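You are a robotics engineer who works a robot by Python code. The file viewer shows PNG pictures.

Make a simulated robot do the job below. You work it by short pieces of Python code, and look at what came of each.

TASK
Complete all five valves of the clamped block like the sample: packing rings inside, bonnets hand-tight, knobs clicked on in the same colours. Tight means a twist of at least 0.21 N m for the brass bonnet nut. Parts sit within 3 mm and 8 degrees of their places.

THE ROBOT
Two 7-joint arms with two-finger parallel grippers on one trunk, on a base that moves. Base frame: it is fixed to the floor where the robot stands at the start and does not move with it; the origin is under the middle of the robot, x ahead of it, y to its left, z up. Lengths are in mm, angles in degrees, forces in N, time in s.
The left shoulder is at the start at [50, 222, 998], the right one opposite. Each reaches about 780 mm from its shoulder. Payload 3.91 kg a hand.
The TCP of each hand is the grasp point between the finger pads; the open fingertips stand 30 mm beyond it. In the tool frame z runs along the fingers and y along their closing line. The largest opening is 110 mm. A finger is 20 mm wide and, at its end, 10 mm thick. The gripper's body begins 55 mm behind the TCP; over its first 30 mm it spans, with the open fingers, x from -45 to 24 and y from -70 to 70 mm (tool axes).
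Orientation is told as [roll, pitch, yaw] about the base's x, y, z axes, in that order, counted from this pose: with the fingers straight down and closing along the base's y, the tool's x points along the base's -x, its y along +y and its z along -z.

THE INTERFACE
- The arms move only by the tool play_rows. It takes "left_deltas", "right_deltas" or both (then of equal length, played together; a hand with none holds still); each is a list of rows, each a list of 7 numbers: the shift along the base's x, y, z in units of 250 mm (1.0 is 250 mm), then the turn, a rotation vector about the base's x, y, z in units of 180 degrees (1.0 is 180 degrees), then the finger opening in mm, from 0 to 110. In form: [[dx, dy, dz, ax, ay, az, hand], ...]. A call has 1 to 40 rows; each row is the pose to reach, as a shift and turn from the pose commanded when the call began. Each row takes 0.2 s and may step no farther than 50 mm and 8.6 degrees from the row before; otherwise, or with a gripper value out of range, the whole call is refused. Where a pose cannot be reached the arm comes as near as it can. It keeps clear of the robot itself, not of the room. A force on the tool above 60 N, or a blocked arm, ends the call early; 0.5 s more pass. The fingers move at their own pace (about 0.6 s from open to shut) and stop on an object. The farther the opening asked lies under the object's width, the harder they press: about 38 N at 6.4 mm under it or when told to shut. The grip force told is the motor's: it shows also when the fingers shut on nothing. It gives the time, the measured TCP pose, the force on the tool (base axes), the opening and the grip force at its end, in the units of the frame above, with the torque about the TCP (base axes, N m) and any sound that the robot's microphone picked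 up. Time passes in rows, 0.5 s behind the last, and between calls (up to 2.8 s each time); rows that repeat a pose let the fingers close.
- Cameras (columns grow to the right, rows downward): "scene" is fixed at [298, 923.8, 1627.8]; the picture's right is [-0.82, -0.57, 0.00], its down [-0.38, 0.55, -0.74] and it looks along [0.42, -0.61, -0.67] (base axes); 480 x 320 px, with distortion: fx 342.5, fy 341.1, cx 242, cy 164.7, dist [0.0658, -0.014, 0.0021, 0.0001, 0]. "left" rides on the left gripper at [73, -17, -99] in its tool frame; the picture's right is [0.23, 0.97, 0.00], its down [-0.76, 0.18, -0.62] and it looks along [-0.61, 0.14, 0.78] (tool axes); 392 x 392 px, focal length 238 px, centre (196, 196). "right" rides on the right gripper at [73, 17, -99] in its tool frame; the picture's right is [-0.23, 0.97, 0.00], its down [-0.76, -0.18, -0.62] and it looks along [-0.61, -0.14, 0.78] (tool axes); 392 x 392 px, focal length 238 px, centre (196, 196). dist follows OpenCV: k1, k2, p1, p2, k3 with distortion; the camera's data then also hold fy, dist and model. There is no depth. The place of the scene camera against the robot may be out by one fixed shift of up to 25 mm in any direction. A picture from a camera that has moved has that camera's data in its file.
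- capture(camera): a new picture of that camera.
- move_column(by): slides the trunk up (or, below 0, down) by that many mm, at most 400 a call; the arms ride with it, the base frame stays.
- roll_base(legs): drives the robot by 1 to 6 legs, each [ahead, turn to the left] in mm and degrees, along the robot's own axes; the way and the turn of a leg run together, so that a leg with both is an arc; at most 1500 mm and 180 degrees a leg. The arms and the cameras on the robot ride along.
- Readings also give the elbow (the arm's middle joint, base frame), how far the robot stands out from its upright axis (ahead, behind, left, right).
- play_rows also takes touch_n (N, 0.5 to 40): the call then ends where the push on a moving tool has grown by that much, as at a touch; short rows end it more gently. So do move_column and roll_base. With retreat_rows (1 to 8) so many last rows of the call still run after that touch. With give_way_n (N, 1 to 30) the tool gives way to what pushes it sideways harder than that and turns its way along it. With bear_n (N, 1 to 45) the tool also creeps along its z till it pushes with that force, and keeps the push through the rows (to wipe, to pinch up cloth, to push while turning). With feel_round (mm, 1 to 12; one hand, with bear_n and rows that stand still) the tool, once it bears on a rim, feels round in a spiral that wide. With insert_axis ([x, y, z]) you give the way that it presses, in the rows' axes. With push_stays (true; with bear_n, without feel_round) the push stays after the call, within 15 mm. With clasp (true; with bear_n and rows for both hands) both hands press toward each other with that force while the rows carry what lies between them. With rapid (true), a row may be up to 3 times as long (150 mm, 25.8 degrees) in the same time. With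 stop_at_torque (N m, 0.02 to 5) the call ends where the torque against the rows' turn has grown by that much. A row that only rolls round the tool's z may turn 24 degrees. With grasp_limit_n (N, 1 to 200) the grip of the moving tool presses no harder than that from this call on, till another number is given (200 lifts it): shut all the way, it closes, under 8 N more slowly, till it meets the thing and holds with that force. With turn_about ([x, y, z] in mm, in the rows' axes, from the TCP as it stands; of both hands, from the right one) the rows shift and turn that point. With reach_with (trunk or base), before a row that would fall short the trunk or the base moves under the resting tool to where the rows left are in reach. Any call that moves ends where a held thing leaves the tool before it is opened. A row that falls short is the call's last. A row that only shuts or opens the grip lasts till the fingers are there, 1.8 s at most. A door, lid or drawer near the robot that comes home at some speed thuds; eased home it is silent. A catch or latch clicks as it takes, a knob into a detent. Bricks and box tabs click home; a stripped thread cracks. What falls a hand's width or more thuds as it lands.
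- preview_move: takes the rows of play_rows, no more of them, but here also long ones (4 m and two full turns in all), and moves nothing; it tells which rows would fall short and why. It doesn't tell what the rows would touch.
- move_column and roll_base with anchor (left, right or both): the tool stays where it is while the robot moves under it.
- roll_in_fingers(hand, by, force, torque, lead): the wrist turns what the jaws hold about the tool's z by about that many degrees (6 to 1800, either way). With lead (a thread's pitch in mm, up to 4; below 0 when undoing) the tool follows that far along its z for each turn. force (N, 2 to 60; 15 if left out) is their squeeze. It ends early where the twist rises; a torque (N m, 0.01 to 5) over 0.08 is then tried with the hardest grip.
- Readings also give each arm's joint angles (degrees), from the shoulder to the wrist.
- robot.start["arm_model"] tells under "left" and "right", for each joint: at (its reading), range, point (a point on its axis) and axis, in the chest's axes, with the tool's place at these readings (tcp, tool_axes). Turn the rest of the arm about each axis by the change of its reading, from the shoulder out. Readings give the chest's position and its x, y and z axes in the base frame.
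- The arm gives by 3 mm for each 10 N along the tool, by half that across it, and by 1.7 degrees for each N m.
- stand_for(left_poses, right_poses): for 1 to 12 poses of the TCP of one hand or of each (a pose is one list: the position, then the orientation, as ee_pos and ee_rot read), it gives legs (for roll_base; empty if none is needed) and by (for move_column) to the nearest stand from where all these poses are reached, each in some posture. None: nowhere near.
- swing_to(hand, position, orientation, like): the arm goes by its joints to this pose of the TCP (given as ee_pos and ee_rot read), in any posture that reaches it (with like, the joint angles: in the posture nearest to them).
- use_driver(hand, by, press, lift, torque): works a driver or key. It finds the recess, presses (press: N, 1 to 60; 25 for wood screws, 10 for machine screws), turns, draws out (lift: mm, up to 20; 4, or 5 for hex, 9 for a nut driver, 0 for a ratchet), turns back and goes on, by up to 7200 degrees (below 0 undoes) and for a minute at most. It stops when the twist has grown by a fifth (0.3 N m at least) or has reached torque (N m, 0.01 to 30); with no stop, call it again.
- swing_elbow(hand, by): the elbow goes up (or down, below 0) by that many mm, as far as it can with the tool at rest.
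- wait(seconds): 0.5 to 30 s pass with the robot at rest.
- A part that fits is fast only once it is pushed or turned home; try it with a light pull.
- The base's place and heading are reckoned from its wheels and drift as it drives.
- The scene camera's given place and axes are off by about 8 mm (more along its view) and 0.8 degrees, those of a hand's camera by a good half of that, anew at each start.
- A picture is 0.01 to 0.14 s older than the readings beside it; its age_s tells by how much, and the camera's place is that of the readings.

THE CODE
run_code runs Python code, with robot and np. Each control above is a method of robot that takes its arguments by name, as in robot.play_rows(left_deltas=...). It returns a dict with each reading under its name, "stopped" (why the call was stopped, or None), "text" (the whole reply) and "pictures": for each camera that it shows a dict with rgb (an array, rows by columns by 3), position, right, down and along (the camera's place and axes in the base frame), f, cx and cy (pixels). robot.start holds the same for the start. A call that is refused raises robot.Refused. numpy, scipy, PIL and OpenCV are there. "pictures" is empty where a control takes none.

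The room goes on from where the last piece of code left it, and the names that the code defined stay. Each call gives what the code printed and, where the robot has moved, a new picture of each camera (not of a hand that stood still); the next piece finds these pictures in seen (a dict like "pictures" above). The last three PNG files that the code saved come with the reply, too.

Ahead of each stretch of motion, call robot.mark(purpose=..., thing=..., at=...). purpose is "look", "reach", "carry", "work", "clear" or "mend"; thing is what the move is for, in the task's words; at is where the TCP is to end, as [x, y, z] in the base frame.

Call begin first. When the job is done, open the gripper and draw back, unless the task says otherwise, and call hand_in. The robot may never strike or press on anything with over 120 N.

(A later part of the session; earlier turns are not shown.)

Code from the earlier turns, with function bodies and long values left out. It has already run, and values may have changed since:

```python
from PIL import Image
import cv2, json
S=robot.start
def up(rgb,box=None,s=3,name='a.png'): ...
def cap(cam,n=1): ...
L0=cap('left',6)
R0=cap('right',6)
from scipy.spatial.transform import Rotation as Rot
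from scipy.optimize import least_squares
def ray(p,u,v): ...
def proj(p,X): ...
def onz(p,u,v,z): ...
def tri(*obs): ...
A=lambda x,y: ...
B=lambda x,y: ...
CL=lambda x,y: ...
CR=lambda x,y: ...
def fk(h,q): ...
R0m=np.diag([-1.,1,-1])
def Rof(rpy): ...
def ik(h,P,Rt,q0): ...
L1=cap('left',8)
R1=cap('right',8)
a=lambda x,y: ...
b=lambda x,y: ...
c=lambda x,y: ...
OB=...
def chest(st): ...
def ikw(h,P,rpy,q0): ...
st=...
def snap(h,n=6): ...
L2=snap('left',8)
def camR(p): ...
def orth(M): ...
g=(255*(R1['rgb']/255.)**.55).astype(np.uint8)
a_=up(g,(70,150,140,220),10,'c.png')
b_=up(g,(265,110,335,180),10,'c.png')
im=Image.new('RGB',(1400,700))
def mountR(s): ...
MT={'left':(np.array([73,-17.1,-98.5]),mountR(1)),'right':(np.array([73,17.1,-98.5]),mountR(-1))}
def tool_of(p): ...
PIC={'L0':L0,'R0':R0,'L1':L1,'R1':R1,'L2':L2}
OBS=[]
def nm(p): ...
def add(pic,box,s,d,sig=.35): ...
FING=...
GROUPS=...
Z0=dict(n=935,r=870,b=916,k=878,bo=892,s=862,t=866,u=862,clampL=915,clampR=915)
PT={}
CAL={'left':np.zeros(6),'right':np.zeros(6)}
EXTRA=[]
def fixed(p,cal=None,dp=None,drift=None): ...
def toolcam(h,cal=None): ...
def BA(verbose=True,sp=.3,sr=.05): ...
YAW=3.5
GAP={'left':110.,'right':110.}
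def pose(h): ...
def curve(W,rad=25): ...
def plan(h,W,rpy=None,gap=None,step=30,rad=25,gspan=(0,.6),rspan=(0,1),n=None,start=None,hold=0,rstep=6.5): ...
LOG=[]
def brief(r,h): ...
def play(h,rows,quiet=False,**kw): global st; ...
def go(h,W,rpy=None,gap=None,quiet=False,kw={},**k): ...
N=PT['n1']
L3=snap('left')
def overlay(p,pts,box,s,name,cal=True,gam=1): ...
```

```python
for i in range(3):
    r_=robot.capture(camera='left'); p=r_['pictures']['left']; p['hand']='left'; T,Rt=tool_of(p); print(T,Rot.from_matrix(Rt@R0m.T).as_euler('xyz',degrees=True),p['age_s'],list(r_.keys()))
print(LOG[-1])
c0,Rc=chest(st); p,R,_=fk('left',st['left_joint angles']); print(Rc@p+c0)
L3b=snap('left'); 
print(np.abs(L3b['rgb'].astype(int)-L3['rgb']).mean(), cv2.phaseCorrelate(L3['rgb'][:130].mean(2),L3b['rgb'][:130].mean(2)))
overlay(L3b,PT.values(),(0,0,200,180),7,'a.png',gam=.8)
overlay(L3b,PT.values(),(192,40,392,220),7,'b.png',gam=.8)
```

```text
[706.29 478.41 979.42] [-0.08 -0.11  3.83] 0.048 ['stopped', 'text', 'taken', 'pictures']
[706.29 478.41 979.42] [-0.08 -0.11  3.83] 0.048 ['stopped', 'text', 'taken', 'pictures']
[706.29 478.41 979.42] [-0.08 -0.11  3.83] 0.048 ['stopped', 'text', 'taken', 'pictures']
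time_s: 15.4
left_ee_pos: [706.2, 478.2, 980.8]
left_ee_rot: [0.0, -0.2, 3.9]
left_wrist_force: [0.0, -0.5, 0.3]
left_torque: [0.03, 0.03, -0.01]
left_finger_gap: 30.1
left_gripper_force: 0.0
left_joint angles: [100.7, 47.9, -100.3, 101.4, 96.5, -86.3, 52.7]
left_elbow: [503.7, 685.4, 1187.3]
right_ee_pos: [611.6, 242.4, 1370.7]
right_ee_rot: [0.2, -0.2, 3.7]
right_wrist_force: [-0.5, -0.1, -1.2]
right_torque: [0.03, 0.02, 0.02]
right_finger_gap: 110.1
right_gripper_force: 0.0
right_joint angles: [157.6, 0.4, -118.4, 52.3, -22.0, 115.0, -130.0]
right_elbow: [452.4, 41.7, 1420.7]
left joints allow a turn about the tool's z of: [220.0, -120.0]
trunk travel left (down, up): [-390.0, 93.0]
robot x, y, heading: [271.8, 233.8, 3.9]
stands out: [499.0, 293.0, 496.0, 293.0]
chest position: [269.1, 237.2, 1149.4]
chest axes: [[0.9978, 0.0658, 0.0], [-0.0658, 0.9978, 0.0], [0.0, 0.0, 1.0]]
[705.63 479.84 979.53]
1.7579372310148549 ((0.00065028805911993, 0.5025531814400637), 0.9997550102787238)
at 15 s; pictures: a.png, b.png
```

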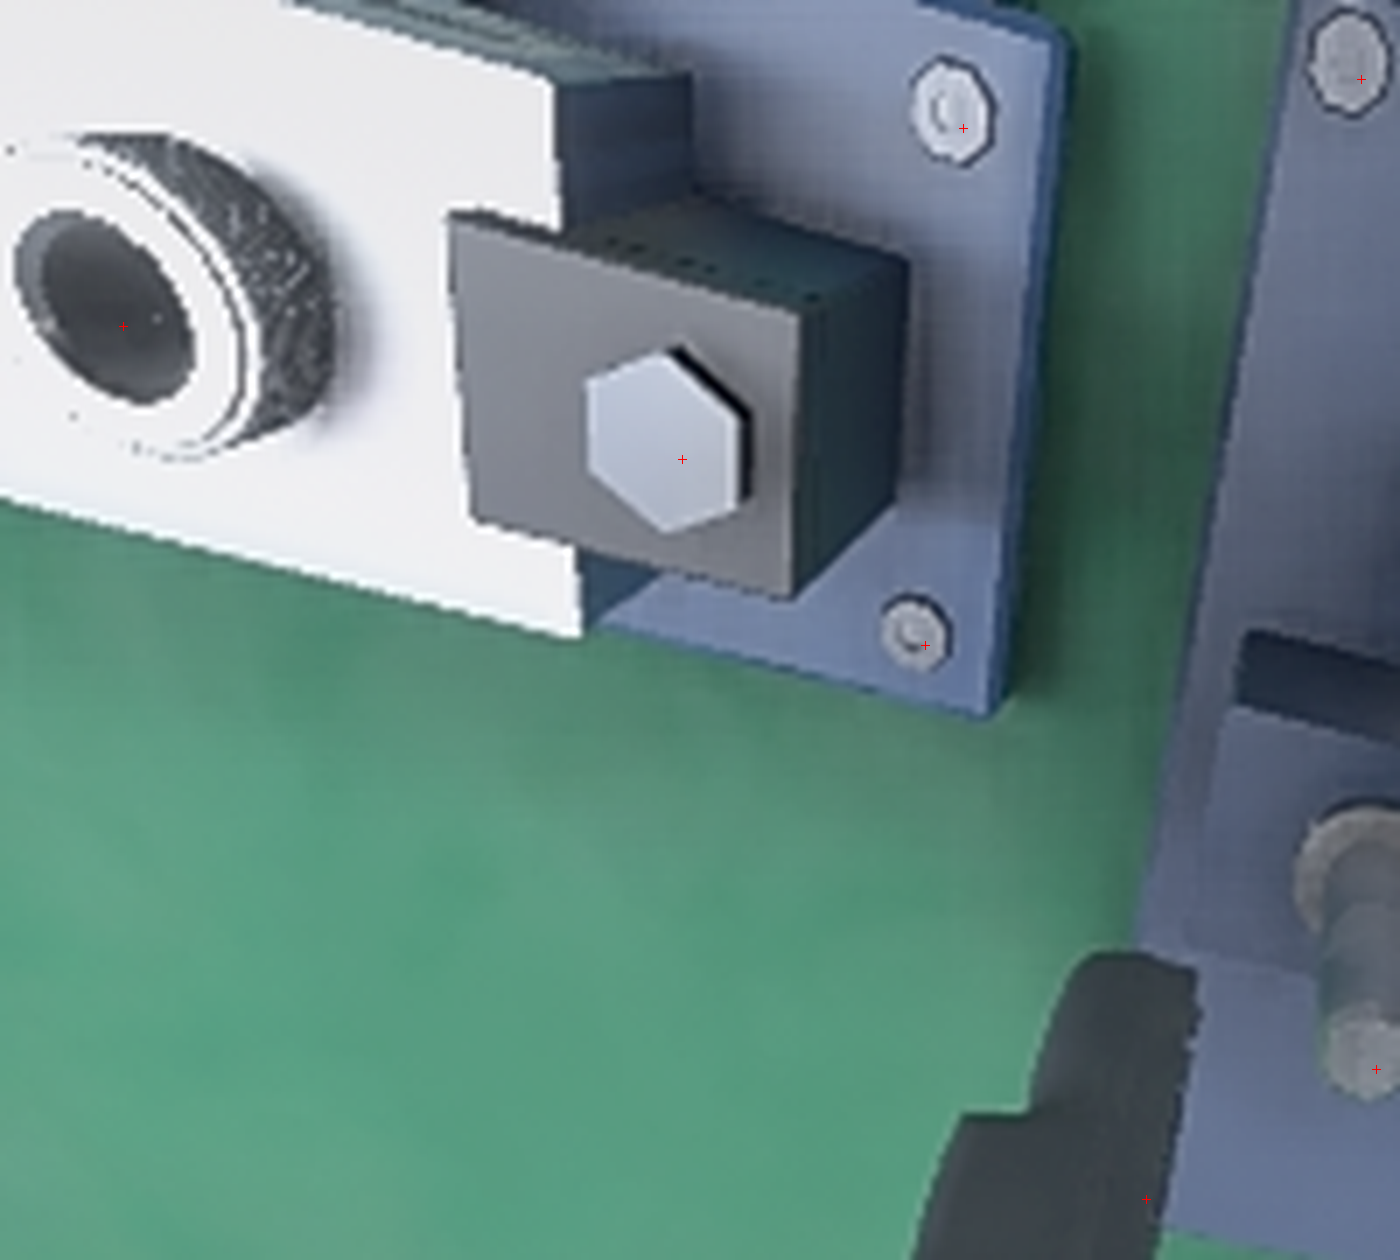

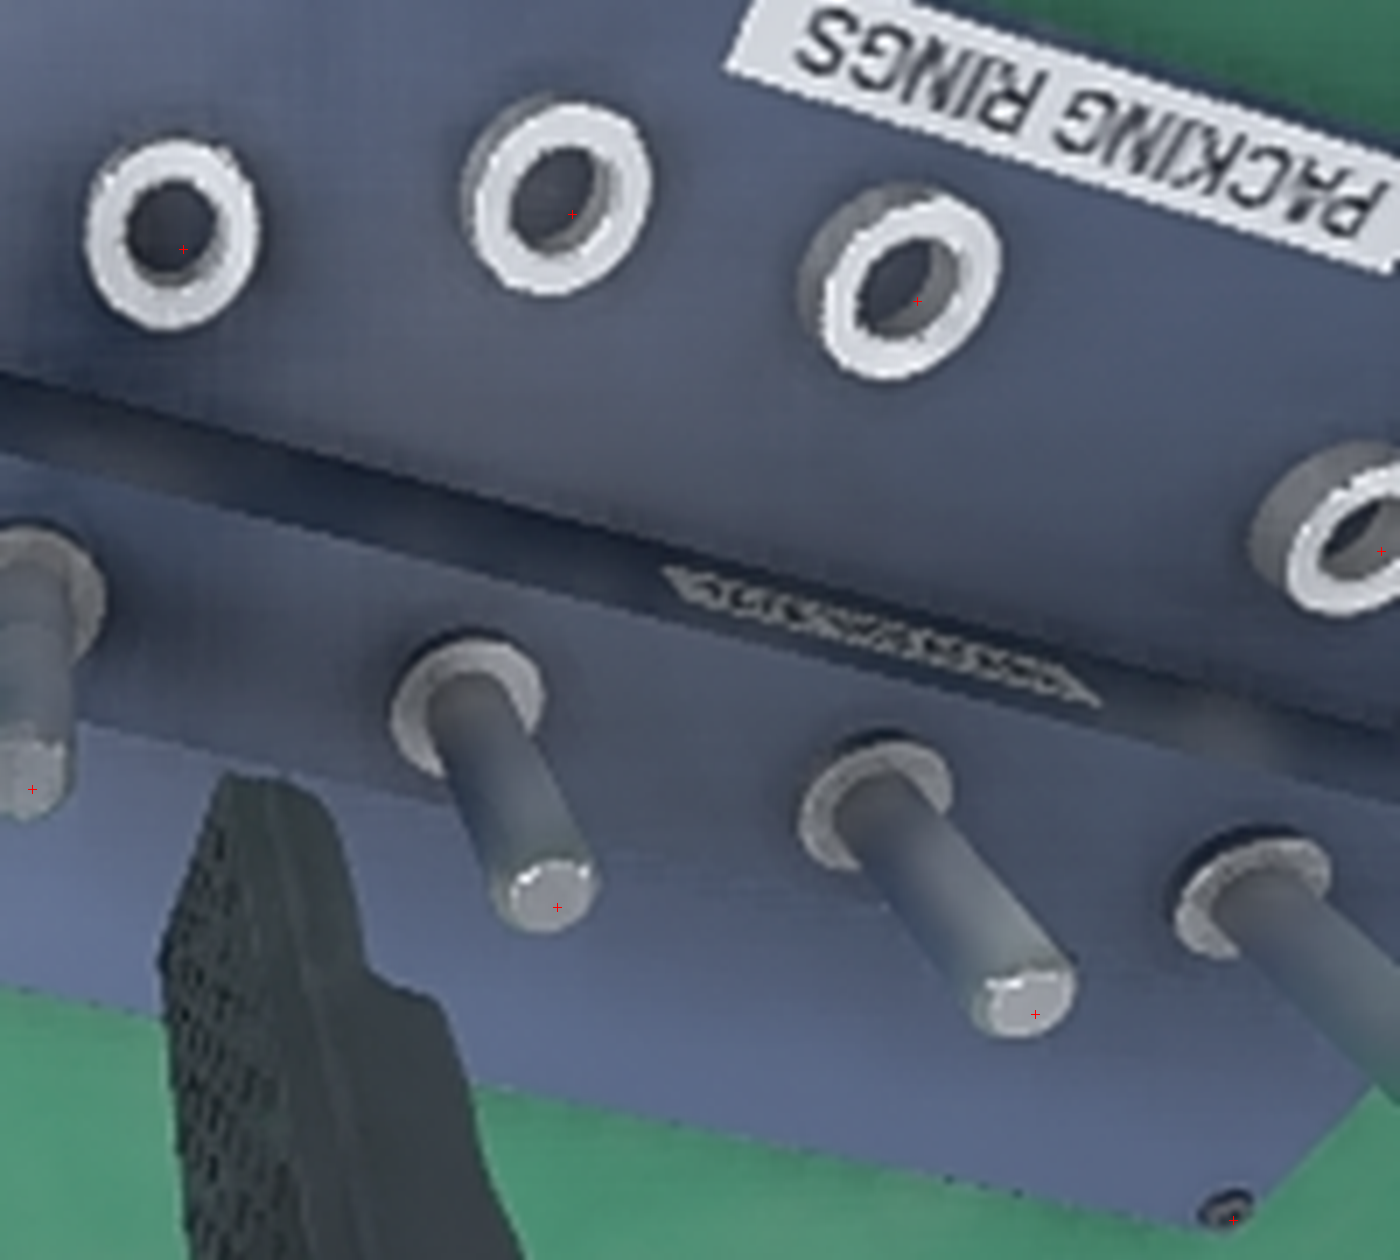

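```python
PIC['L3']=L3=L3b
add('L3',(0,0),7,dict(b1=(104,307),clampL=(663,440),t1=(953,112),t2=(915,634),s1=(1349,62)))
add('L3',(192,40),7,dict(r1=(174,234),r2=(563,199),r3=(909,287),n1=(23,777),n2=(549,895),n3=(1025,1000),s4=(1226,1209)))
BA(verbose=['n','b','r'],sp=.7,sr=.12)
for k in ('L2','L3'): print(k,tool_of(PIC[k])[0]+DP[k][:3],Rot.from_matrix(tool_of(PIC[k])[1]@R0m.T).as_euler('xyz',degrees=True)+DP[k][3:])
```

```text
cost 25.1 n 171 cal {'left': array([-2.  ,  2.18,  2.07,  0.21, -0.48, -0.31]), 'right': array([ 0.18, -0.36,  0.45,  0.04,  0.14,  0.  ])} sd [0.44 0.45 0.48 0.13 0.15 0.16 0.47 0.48 0.49 0.14 0.15 0.15] drift [5.55 2.18 0.  ]
L0 dp [-0.18 -0.07  0.16 -0.02  0.01 -0.03] rms 0.5 []
L1 dp [ 0.1  -0.33 -0.01 -0.08  0.01  0.03] rms 0.37 []
L2 dp [-0.36 -0.44 -0.51 -0.   -0.   -0.01] rms 0.35 []
L3 dp [ 0.34  0.78  0.03  0.09 -0.04  0.01] rms 0.26 []
R0 dp [ 0.21  0.08 -0.09  0.05 -0.01 -0.01] rms 0.4 []
R1 dp [-0.11  0.05  0.4  -0.04  0.02 -0.02] rms 0.38 []
fing [ 0.13 -0.41  0.02  0.96  0.21 -0.77 -0.31  0.55 -0.23 -0.4   0.65  0.57 -0.11 -0.48 -0.27  0.28]
b1 [683.52 367.44 920.25] [0.75 0.7  1.14]
b2 [687.16 307.66 920.25] [0.81 0.71 1.14]
b3 [690.8  247.87 920.26] [0.94 0.77 1.14]
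b4 [694.42 188.08 920.26] [1.12 0.89 1.14]
b5 [698.04 128.29 920.25] [1.32 1.04 1.14]
n1 [706.96 479.77 939.28] [0.71 0.57 0.97]
n2 [703.81 531.63 939.29] [0.71 0.59 0.97]
n3 [700.62 583.39 939.28] [0.75 0.67 0.97]
n4 [697.31 635.25 939.28] [0.84 0.77 0.97]
n5 [694.35 686.7  939.27] [0.92 0.9  0.97]
r1 [672.05 485.68 874.83] [0.77 0.63 1.16]
r2 [656.24 524.59 874.83] [0.76 0.65 1.16]
r3 [652.62 565.53 874.83] [0.79 0.7  1.16]
r4 [659.89 636.7  874.84] [0.91 0.83 1.16]
r5 [648.53 684.27 874.83] [0.99 0.95 1.16]
L2 [ 700.58  477.48 1059.65] [0.02 0.19 3.87]
L3 [706.63 479.19 979.44] [ 0.02 -0.14  3.83]
at 15 s; pictures: none, as the robot has not moved
```

```python
def rpy_of(R): return Rot.from_matrix(R@R0m.T).as_euler('xyz',degrees=True)
def meas(h,r=None):
    r=r or st; T,Rt=campose(h); T2=np.array(r[h+'_ee_pos']); R2=Rof(r[h+'_ee_rot'])
    return (T+T2)/2, orth(Rt+R2)
def campose(h):
    p=robot.capture(camera=h)['pictures'][h]; p['hand']=h; return tool_of(p)
EST={'left':(tool_of(L3)[0]+DP['L3'][:3],Rof([0.02,-0.14,3.83])),'right':meas('right')}
def pose(h): return EST[h]
def brief(r,h):
    T,Rt=EST[h]; M,RM=meas(h,r)
    print(h,'t',r['time_s'],'est',T,rpy_of(Rt),'meas',M,rpy_of(RM),'F',r[h+'_wrist_force'],'M',r[h+'_torque'],'gap',r[h+'_finger_gap'],'grip',r[h+'_gripper_force'],'stop:',r['stopped'])
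    for l in r['text'].split('\n'):
        if not l.startswith(('time_s','left_','right_','trunk travel','robot x','stands out','chest ','stopped','left joints','right joints')): print('   >',l)
def upd(h,row,r,k=.3,reset=False):
    T,Rt=EST[h]; M,RM=meas(h,r)
    if r['stopped'] or reset: EST[h]=(M,RM); return
    T=T+np.array(row[:3])*250; Rt=Rot.from_rotvec(np.array(row[3:6])*np.pi).as_matrix()@Rt
    if np.linalg.norm(M-T)>2.5: print('   ! off by',M-T)
    EST[h]=(T+k*(M-T),orth((1-k)*Rt+k*RM))
def play(h,rows,quiet=False,k=.3,**kw):
    global st
    r=robot.play_rows(**{h+'_deltas':rows},**kw); st=r; GAP[h]=rows[-1][6]; LOG.append(r['text'])
    upd(h,rows[-1],r,k,reset=('bear_n' in kw or 'give_way_n' in kw))
    if not quiet: brief(r,h)
    return r
def snap(h,n=6):
    p=cap(h,n); p['hand']=h; p['gap']=st[h+'_finger_gap']; T,Rt=EST[h]; t,Rm=MT[h]; R=Rt@Rm
    p.update(position=T+Rt@t,right=R[:,0],down=R[:,1],along=R[:,2]); return p
N=PT['n1']
rows=plan('left',[[N[0],N[1],944]],[0,0,YAW],22,step=14)
rows+=[rows[-1][:6]+[0.]]*2
r=play('left',rows)
G1=snap('left'); up(G1['rgb'],(100,60,300,260),5,'a.png')
```

```text
left t 17.3 est [706.92 480.12 943.97] [-0.02 -0.03  3.5 ] meas [706.84 480.94 943.91] [-0.06 -0.1   3.49] F [0.1, -0.1, 0.3] M [0.0, 0.01, 0.01] gap 8.7 grip 38.4 stop: None
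at 17 s; pictures: scene, left, a.png
```

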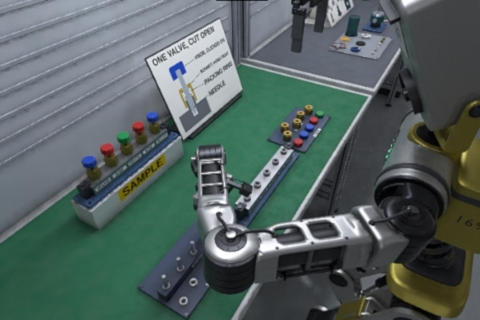

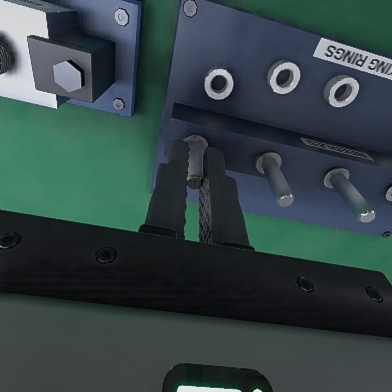

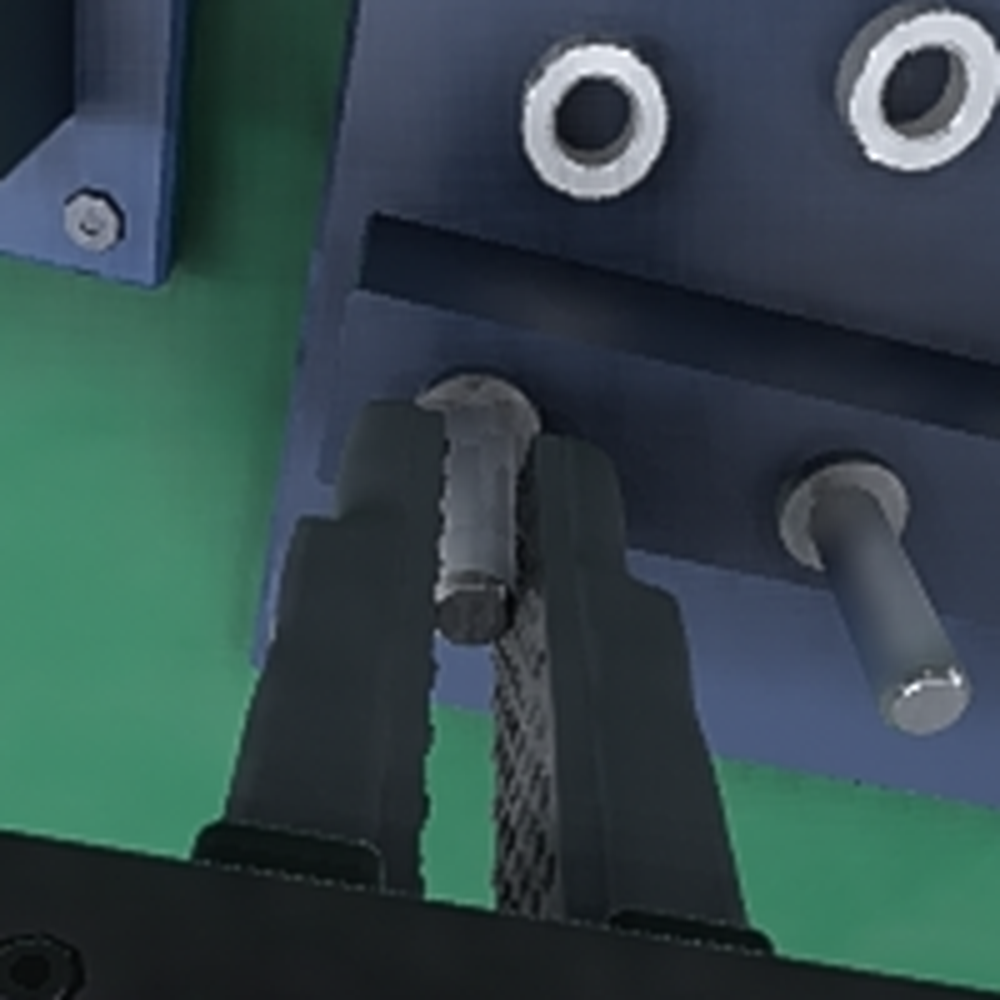

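```python
B5=PT['b5']; T=EST['left'][0]
rows=plan('left',[[T[0],T[1],1025],[B5[0],B5[1]+0,1025],[B5[0],B5[1],1008]],[0,0,YAW],step=38,rad=[35,15])
print(len(rows)); print(robot.preview_move(left_deltas=rows)['text'])
robot.mark(purpose='carry',thing='needle',at=[B5[0],B5[1],966])
r=play('left',rows)
L4=snap('left'); PIC['L4']=L4
overlay(L4,PT.values(),(0,0,392,260),3.6,'a.png')
overlay(L4,PT.values(),(150,70,250,210),8,'b.png',gam=.8)
```

```text
16
every row is in reach
left t 21.0 est [ 697.72  128.39 1008.18] [-0.02 -0.04  3.49] meas [ 696.96  128.64 1008.59] [-0.06 -0.13  3.46] F [-0.4, 0.1, -1.1] M [0.02, 0.01, 0.01] gap 8.7 grip 37.5 stop: None
at 21 s; pictures: scene, left, a.png, b.png
```

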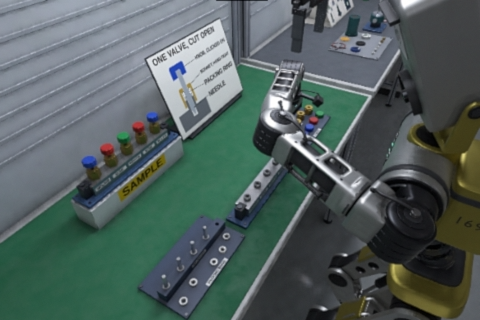

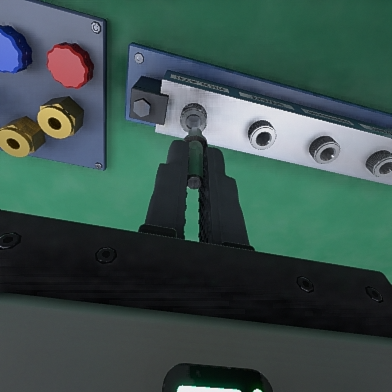

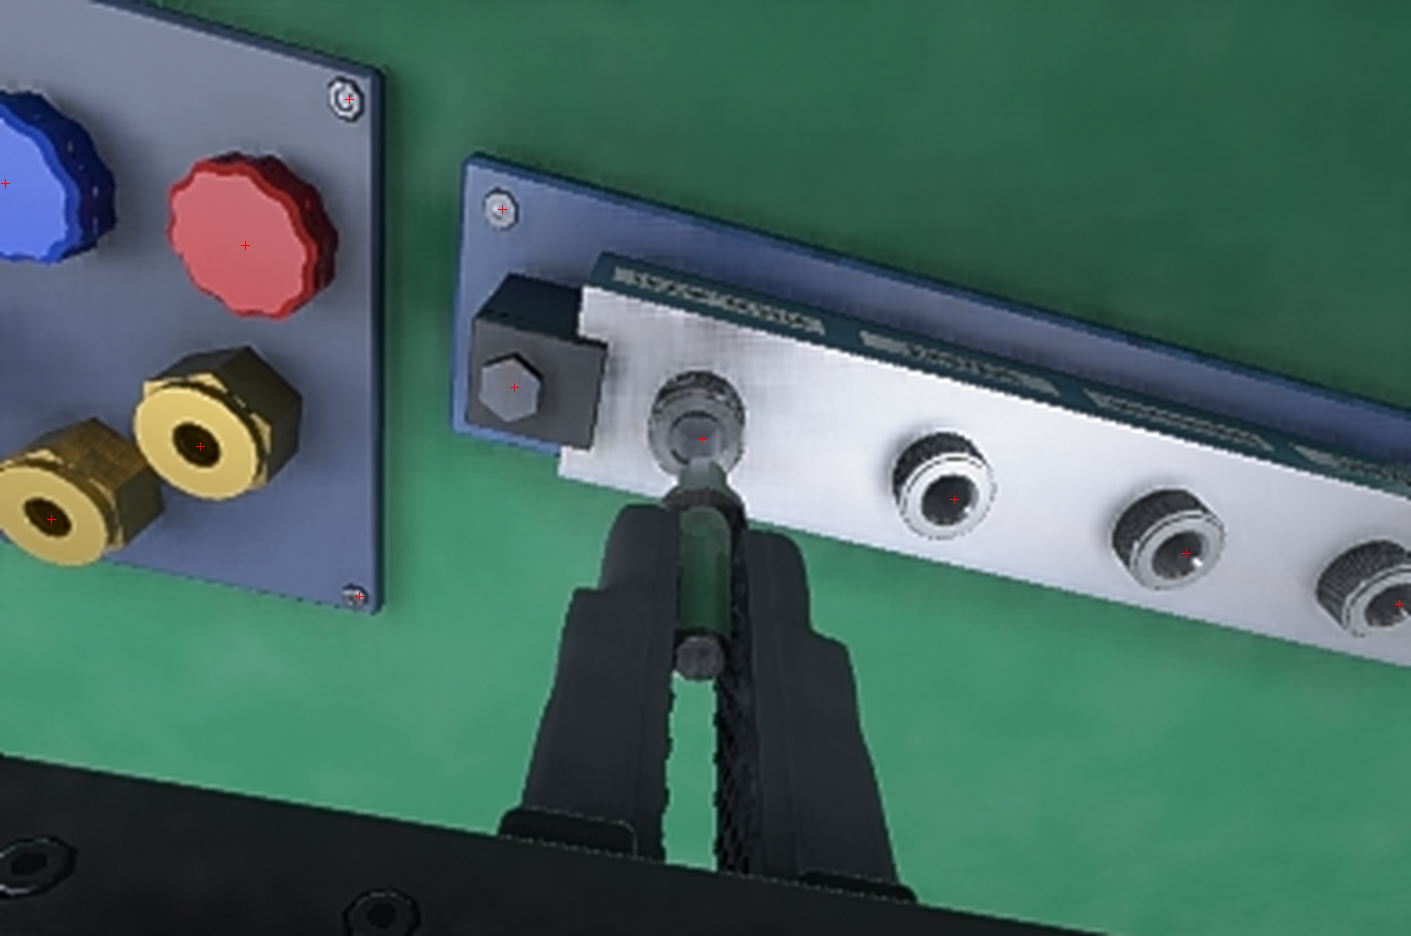

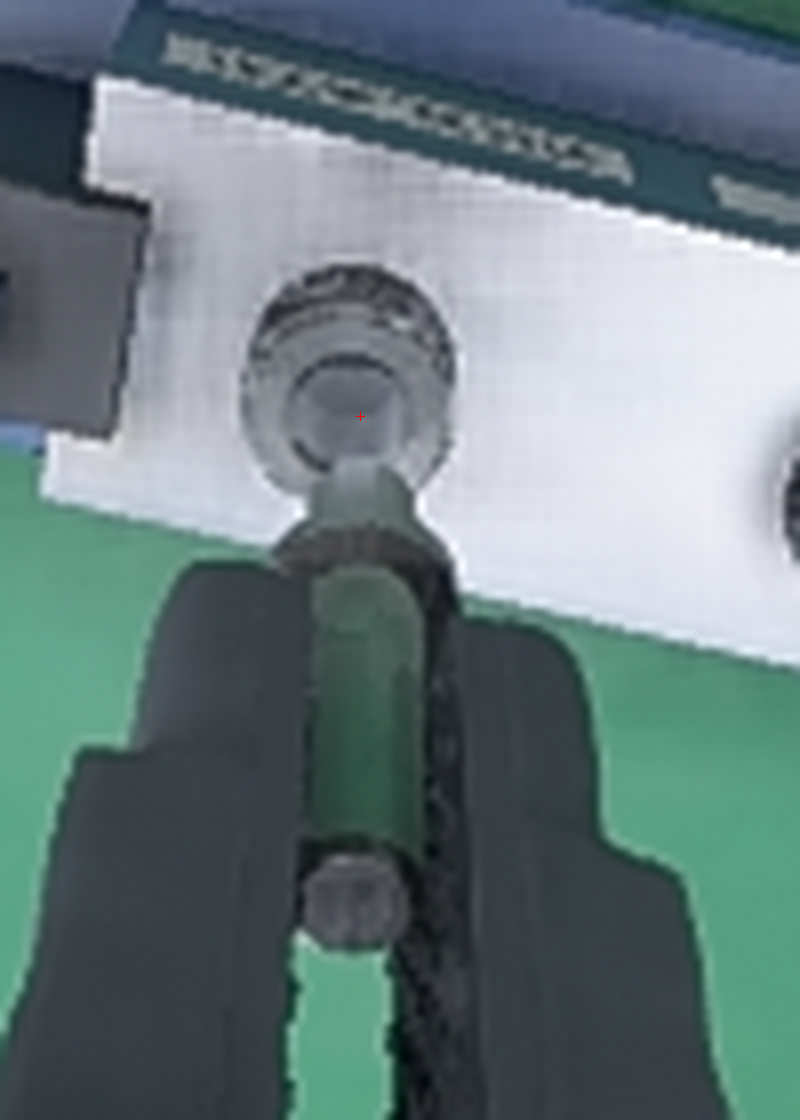

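```python
overlay(L4,[],(170,90,392,190),6.3,'a.png',gam=1.1)
overlay(L4,[],(0,15,175,180),7,'b.png',gam=.9)
overlay(G1,PT.values(),(40,0,392,230),4,'c.png',gam=.8)
```

```text
at 21 s; pictures: a.png, b.png, c.png
```

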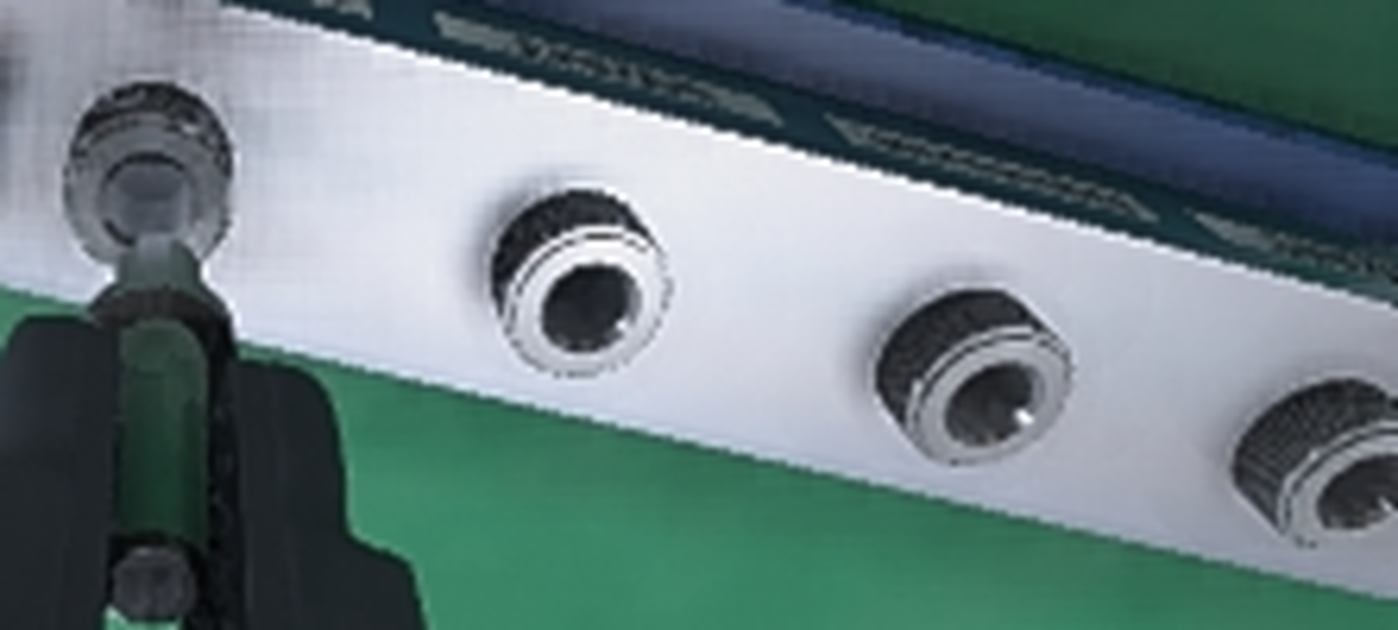

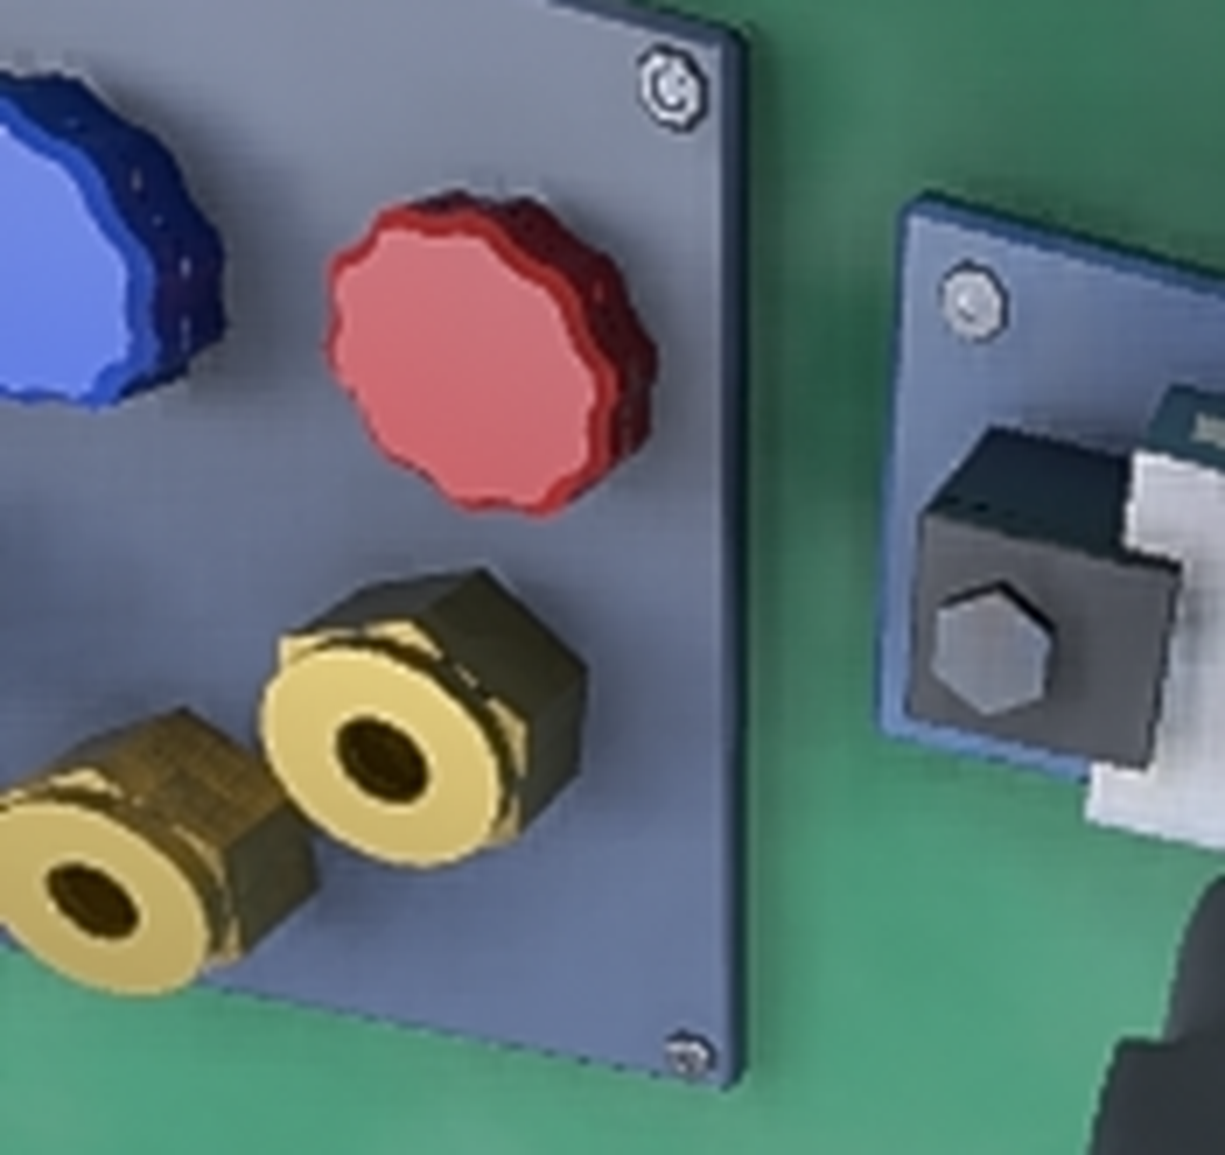

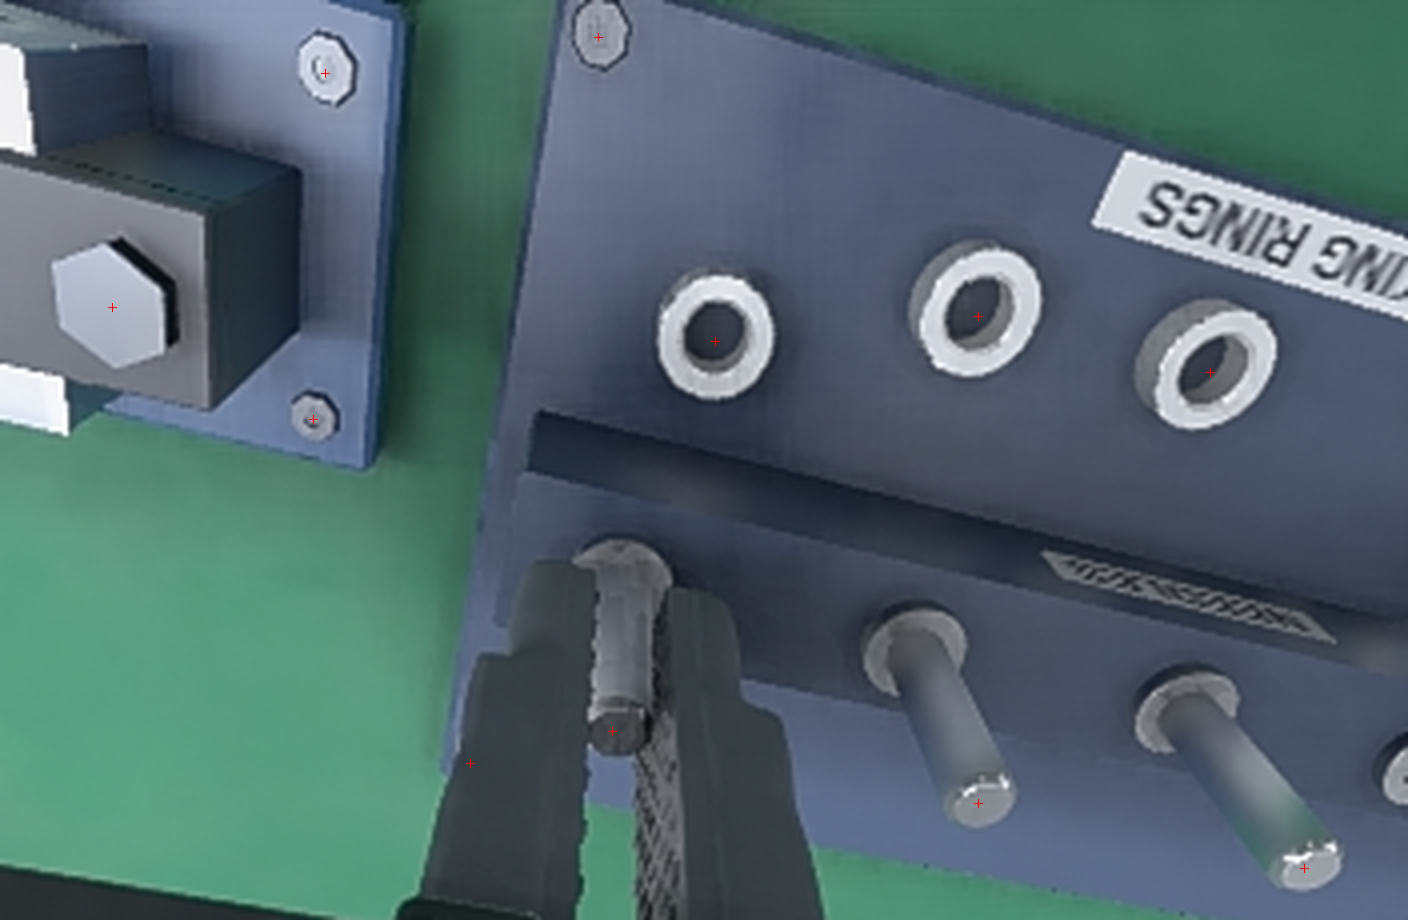

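```python
PIC['G1']=G1
add('G1',(40,0),4,dict(clampL=(109,305),t1=(327,68),t2=(314,416),s1=(601,33),r1=(716,336),r2=(980,312),r3=(1212,368),n2=(981,804),n3=(1309,866)))
add('L4',(170,90),6.3,dict(b5=(148,197),b4=(591,308),b3=(997,404)))
add('L4',(0,15),7,dict(u1=(671,87),u3=(689,1055),t3=(973,301),clampR=(990,653),k1=(463,366),bo1=(381,759),bo2=(92,902)))
def repose(k,h='left'):
    T,Rt=tool_of(PIC[k]); return T+DP[k][:3],Rot.from_rotvec(np.radians(DP[k][3:])).as_matrix()@Rt
BA(verbose=['n','b','r','k','bo'],sp=.5,sr=.1)
EST['left']=repose('L4'); T,Rt=EST['left']; print(T,rpy_of(Rt))
tc=toolcam('left')
print('needle top in tool',onz(tc,150+355/8-.5,70+900/8-.5,4.7), 'port in tool',Rt.T@(PT['b5']-T))
for z in (45,48,70,75): print(z,(proj(tc,[0,0,z])+.5-[150,70])*8)
```

```text
cost 34.7 n 209 cal {'left': array([-2.17,  2.15,  2.21,  0.25, -0.44, -0.4 ]), 'right': array([ 0.26, -0.3 ,  0.26,  0.08,  0.15, -0.02])} sd [0.38 0.36 0.44 0.1  0.11 0.11 0.41 0.41 0.45 0.11 0.11 0.11] drift [ 5.43  1.57 -0.  ]
G1 dp [ 0.4  -0.22 -0.22 -0.   -0.02 -0.02] rms 0.46 []
L0 dp [-0.12 -0.04  0.23 -0.   -0.01 -0.03] rms 0.59 []
L1 dp [-0.01 -0.24  0.   -0.08  0.02  0.02] rms 0.41 []
L2 dp [-0.37 -0.42 -0.4  -0.02  0.02 -0.01] rms 0.39 []
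L3 dp [ 0.26  0.68  0.06  0.08 -0.02  0.01] rms 0.3 []
L4 dp [-0.19  0.36 -0.07  0.    0.01  0.05] rms 0.33 []
R0 dp [ 0.14  0.05 -0.04  0.04 -0.01 -0.01] rms 0.49 []
R1 dp [-0.09 -0.06  0.44 -0.04  0.02 -0.  ] rms 0.4 []
fing [ 0.06 -0.57 -0.1   0.86  0.31 -0.55 -0.27  0.79 -0.07 -0.5   0.77  0.44 -0.18 -0.43 -0.34  0.29]
b1 [683.7  367.22 920.09] [0.48 0.45 0.7 ]
b2 [687.29 307.3  920.1 ] [0.47 0.41 0.7 ]
b3 [690.86 247.36 920.1 ] [0.5  0.42 0.7 ]
b4 [694.4 187.4 920.1] [0.56 0.45 0.7 ]
b5 [697.9  127.43 920.09] [0.65 0.52 0.71]
bo1 [746.43   9.52 895.49] [1.17 0.95 1.67]
bo2 [779.92 -29.99 895.49] [1.39 1.23 1.67]
bo3 [754.31 -77.42 895.49] [1.46 1.37 1.67]
bo4 [ 766.45 -133.44  895.49] [1.54 1.74 1.67]
bo5 [ 759.5  -188.28  895.49] [1.58 1.91 1.67]
k1 [699.34  15.81 882.09] [0.9  0.86 1.58]
k2 [702.39 -35.02 882.09] [1.23 1.19 1.58]
k3 [705.41 -87.03 882.09] [1.29 1.33 1.58]
k4 [ 712.32 -137.62  882.09] [1.36 1.48 1.58]
k5 [ 711.86 -190.35  882.09] [1.46 1.63 1.58]
n1 [706.94 479.67 939.08] [0.5  0.39 0.68]
n2 [703.81 531.61 939.09] [0.51 0.42 0.68]
n3 [700.34 583.28 939.07] [0.55 0.51 0.67]
n4 [697.   635.12 939.07] [0.65 0.61 0.68]
n5 [693.95 686.52 939.07] [0.71 0.72 0.68]
r1 [671.94 485.45 874.28] [0.52 0.42 0.84]
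r2 [656.1  524.4  874.27] [0.53 0.45 0.84]
r3 [652.39 565.32 874.27] [0.56 0.52 0.83]
r4 [659.6  636.62 874.28] [0.69 0.65 0.84]
r5 [648.12 684.22 874.27] [0.76 0.75 0.84]
[ 697.53  128.75 1008.11] [-0.02 -0.03  3.53]
needle top in tool [0.32 0.32 4.7 ] port in tool [-0.24 -1.32 88.02]
45 [356.71 615.37]
48 [357.15 598.54]
70 [360.03 488.84]
75 [360.61 466.84]
at 21 s; pictures: none, as the robot has not moved
```

```python
def rows_to(h,P,rpy=None,gap=None,start=None):
    T,Rt=start or EST[h]; rv=np.zeros(3) if rpy is None else Rot.from_matrix(Rof(rpy)@Rt.T).as_rotvec()/np.pi
    return [[*map(float,(np.array(p)-T)/250),*map(float,rv),float(GAP[h] if gap is None else gap)] for p in P]
x,y=PT['b5'][0]+.3,PT['b5'][1]-.1
zs=[1003,998,993,989,985,981,977,973.5,971,969,967.5,966,964.5,963]
r=play('left',rows_to('left',[[x,y,z] for z in zs],[0,0,YAW]),touch_n=4)
p=snap('left'); overlay(p,PT.values(),(120,80,280,220),7,'a.png',gam=.8)
```

```text
left t 24.2 est [699.33 128.16 967.31] [-0.08 -0.2   3.49] meas [699.33 128.16 967.31] [-0.08 -0.2   3.49] F [-0.2, -0.7, 0.1] M [0.01, 0.02, -0.01] gap 8.7 grip 38.2 stop: stopped in row 14 (left hand): the force on the tool changed by as much as was asked; the commanded pose now lies on the row's line, as far along as the tool got
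at 24 s; pictures: scene, left, a.png
```

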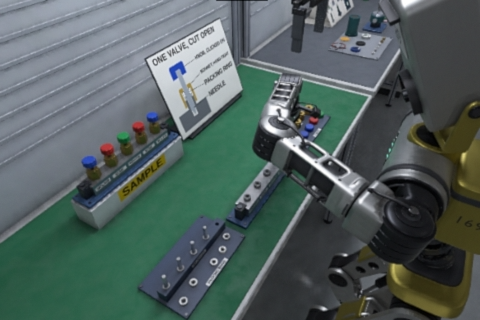

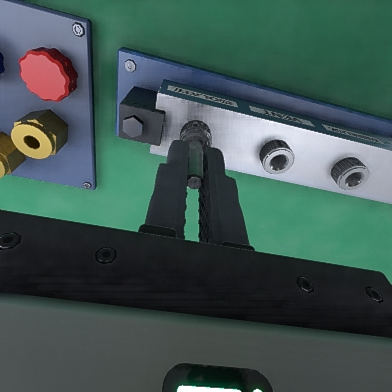

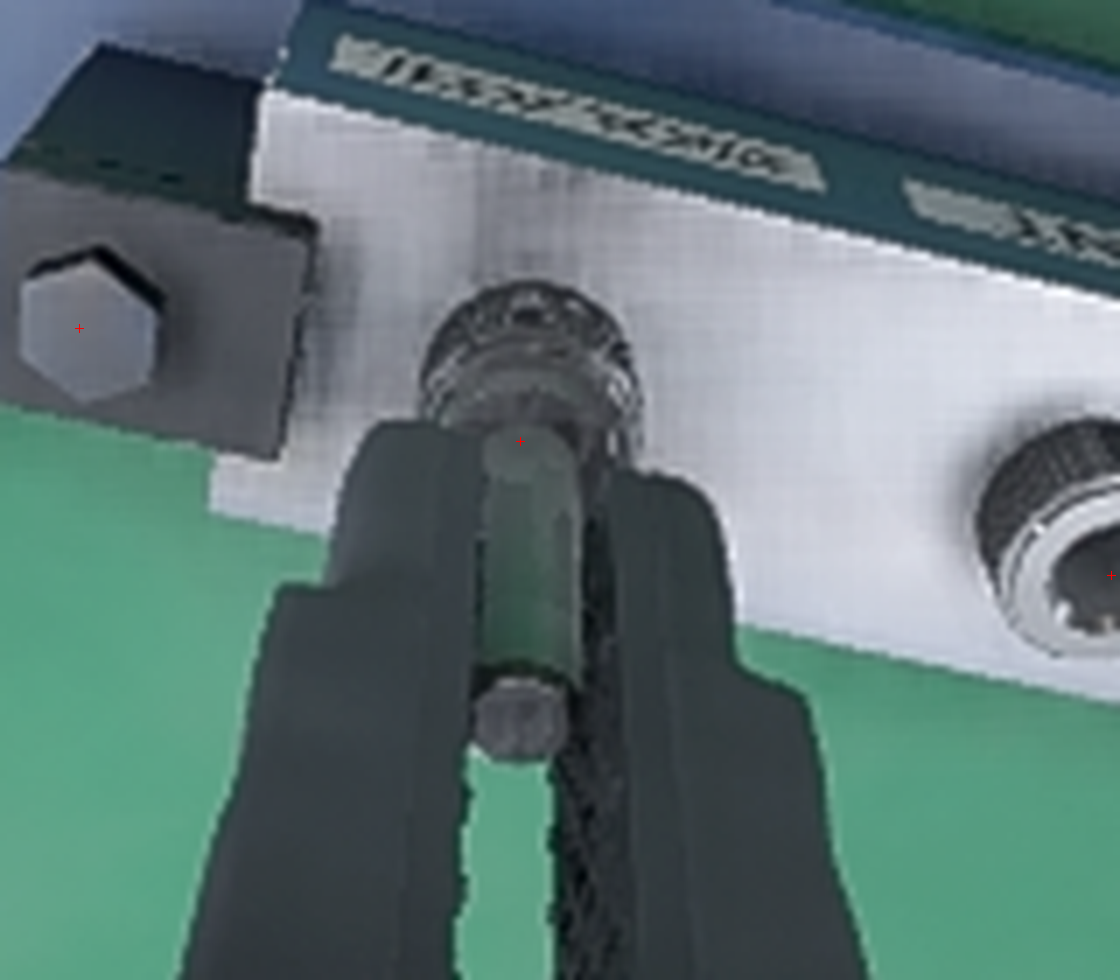

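```python
import re
def upd(h,rows,r,k=.2,reset=False):
    T,Rt=EST[h]; M,RM=meas(h,r); row=np.array(rows[-1],float)
    if reset: EST[h]=(M,RM); return
    if r['stopped']:
        m=re.search(r'row (\d+)',r['stopped'])
        if not m or 'on the row' not in r['stopped']: EST[h]=(M,RM); return
        i=int(m.group(1))-1; b=np.array(rows[min(i,len(rows)-1)],float); a=np.array(rows[i-1],float) if i>0 else np.zeros(7)
        d=(b-a)[:3]*250; L=np.linalg.norm(d); row=b.copy()
        if L>1e-6: row[:3]=a[:3]+d/L*((M-T-a[:3]*250)@d/L)/250
    T=T+row[:3]*250; Rt=Rot.from_rotvec(row[3:6]*np.pi).as_matrix()@Rt
    if np.linalg.norm(M-T)>2.5: print('   ! off by',M-T)
    EST[h]=(T+k*(M-T),orth((1-k)*Rt+k*RM))
def play(h,rows,quiet=False,k=.2,reset=None,**kw):
    global st
    r=robot.play_rows(**{h+'_deltas':rows},**kw); st=r; GAP[h]=rows[-1][6]; LOG.append(r['text'])
    upd(h,rows,r,k,reset=('bear_n' in kw or 'give_way_n' in kw) if reset is None else reset)
    if not quiet: brief(r,h)
    return r
EST['left']=(np.array([698.4,127.5,967.5]),Rof([-.02,-.05,3.5]))
def fetch_needle(n,thing='needle'):
    T=EST['left'][0]; N=PT[n]
    robot.mark(purpose='clear',thing='needle',at=[T[0],T[1],1010])
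    play('left',[[0,0,0,0,0,0,24.]],quiet=True,k=0)
    robot.mark(purpose='reach',thing='needle',at=[N[0],N[1],944])
    rows=plan('left',[[T[0],T[1],1020],[N[0],N[1],1005],[N[0],N[1],944]],[0,0,YAW],24,step=38,rad=[18,25])
    rows+=[rows[-1]]+[rows[-1][:6]+[0.]]
    return play('left',rows)
r=fetch_needle('n2')
G2=snap('left'); overlay(G2,PT.values(),(0,0,392,230),3.6,'a.png',gam=.8)
```

```text
left t 29.3 est [703.71 531.44 944.18] [-0.01 -0.05  3.49] meas [703.35 530.79 944.91] [-0.06 -0.23  3.45] F [-0.2, 0.6, -0.6] M [-0.02, 0.02, 0.01] gap 8.7 grip 38.0 stop: None
at 29 s; pictures: scene, left, a.png
```

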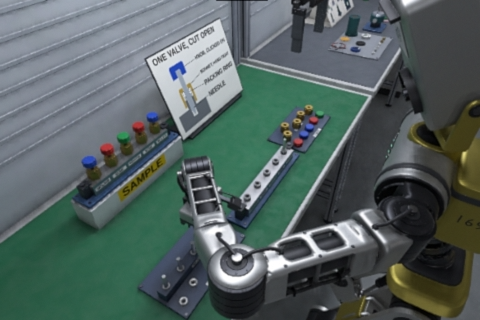

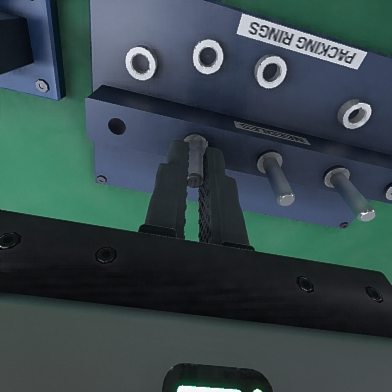

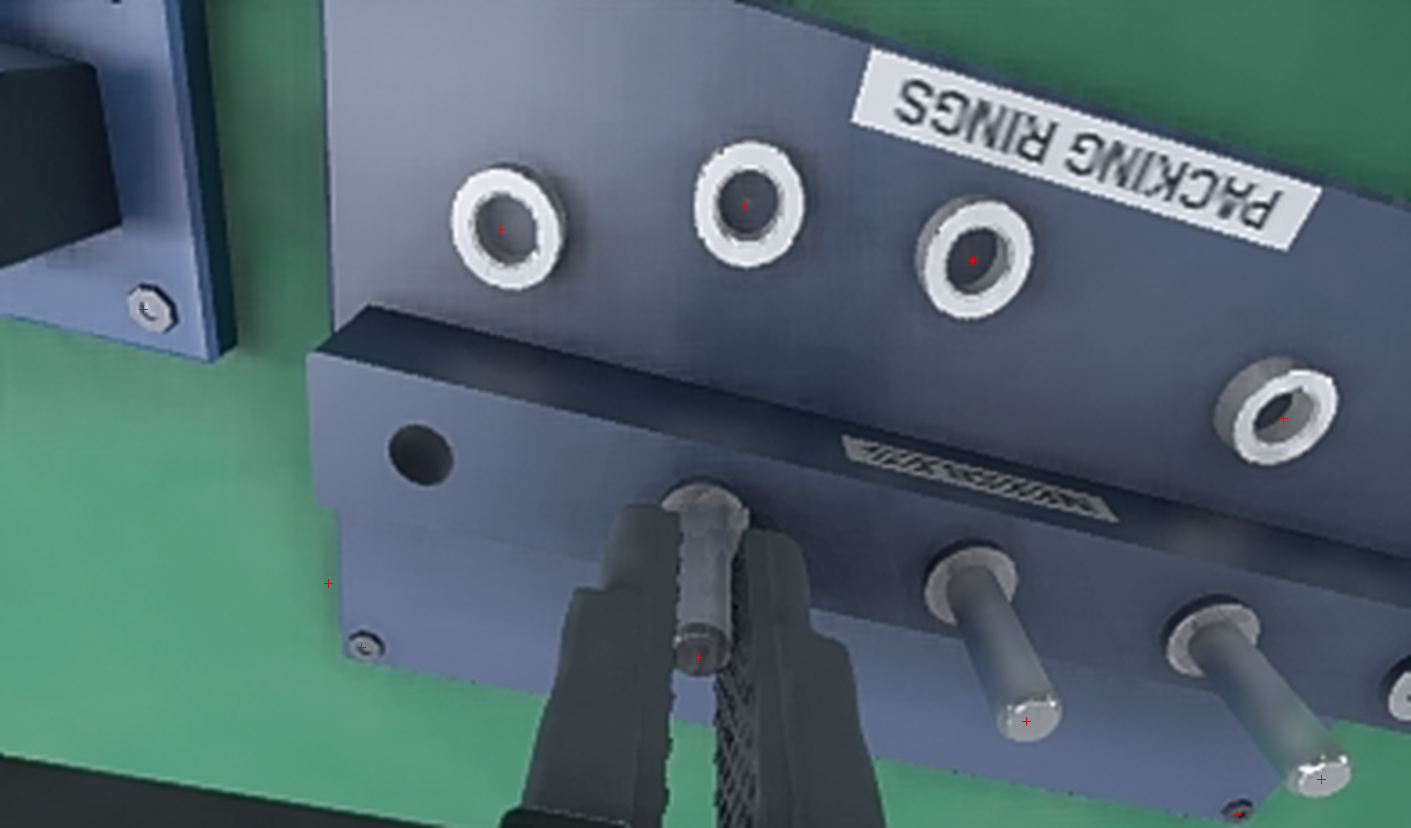

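```python
def locate(p,obs,sp=.6,sr=.06,setest=True):
    names=list(obs); uv=np.array([obs[n] for n in names]); P=np.array([PT[n] for n in names])
    s=least_squares(lambda d:np.r_[((proj(fixed(p,dp=d),P)-uv)/.35).ravel(),d/[sp,sp,sp,sr,sr,sr]],np.zeros(6),loss='soft_l1',f_scale=2)
    d=s.x; T,Rt=tool_of(p); out=(T+d[:3],Rot.from_rotvec(np.radians(d[3:])).as_matrix()@Rt)
    print('locate',d,'rms px',round(float(np.sqrt((s.fun[:-6]**2).mean())*.35),2))
    if setest: EST[p['hand']]=out
    return out
def px(box,s,d): return {n:(box[0]+x/s-.5,box[1]+y/s-.5) for n,(x,y) in d.items()}
o=dict(t2=(151,309),r1=(505,229),r2=(749,204),r3=(978,259),r4=(1285,416),s2=(365,647),n3=(1030,720),n4=(1322,776),s4=(1238,811))
PIC['G2']=G2; add('G2',(0,0),3.6,o); BA(False,sp=.5,sr=.08); EST['left']=repose('G2'); print(EST['left'][0])
print('needle in tool',onz(toolcam('left'),702/3.6-.5,650/3.6-.5,EST['left'][0][2]-PT['n2'][2]))
def carry_needle(b,off=(0,0)):
    T=EST['left'][0]; Bq=PT[b]; x,y=Bq[0]+off[0],Bq[1]+off[1]
    robot.mark(purpose='carry',thing='needle',at=[x,y,968])
    return go('left',[[T[0],T[1],1020],[x,y,1020],[x,y,1000]],[0,0,YAW],step=38,rad=[35,18])
r=carry_needle('b4')
L5=snap('left'); overlay(L5,PT.values(),(0,0,392,230),3.6,'a.png',gam=.9); overlay(L5,PT.values(),(150,70,250,210),8,'b.png',gam=.8)
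```

```text
[703.83 530.92 944.62]
needle in tool [0.87 0.48 5.76]
left t 32.7 est [ 694.48  187.27 1000.  ] [-0.01 -0.05  3.49] meas [ 694.65  186.59 1000.01] [-0.05 -0.23  3.43] F [0.1, 0.5, -0.4] M [0.0, 0.0, 0.02] gap 8.7 grip 38.1 stop: None
at 33 s; pictures: scene, left, a.png, b.png
```

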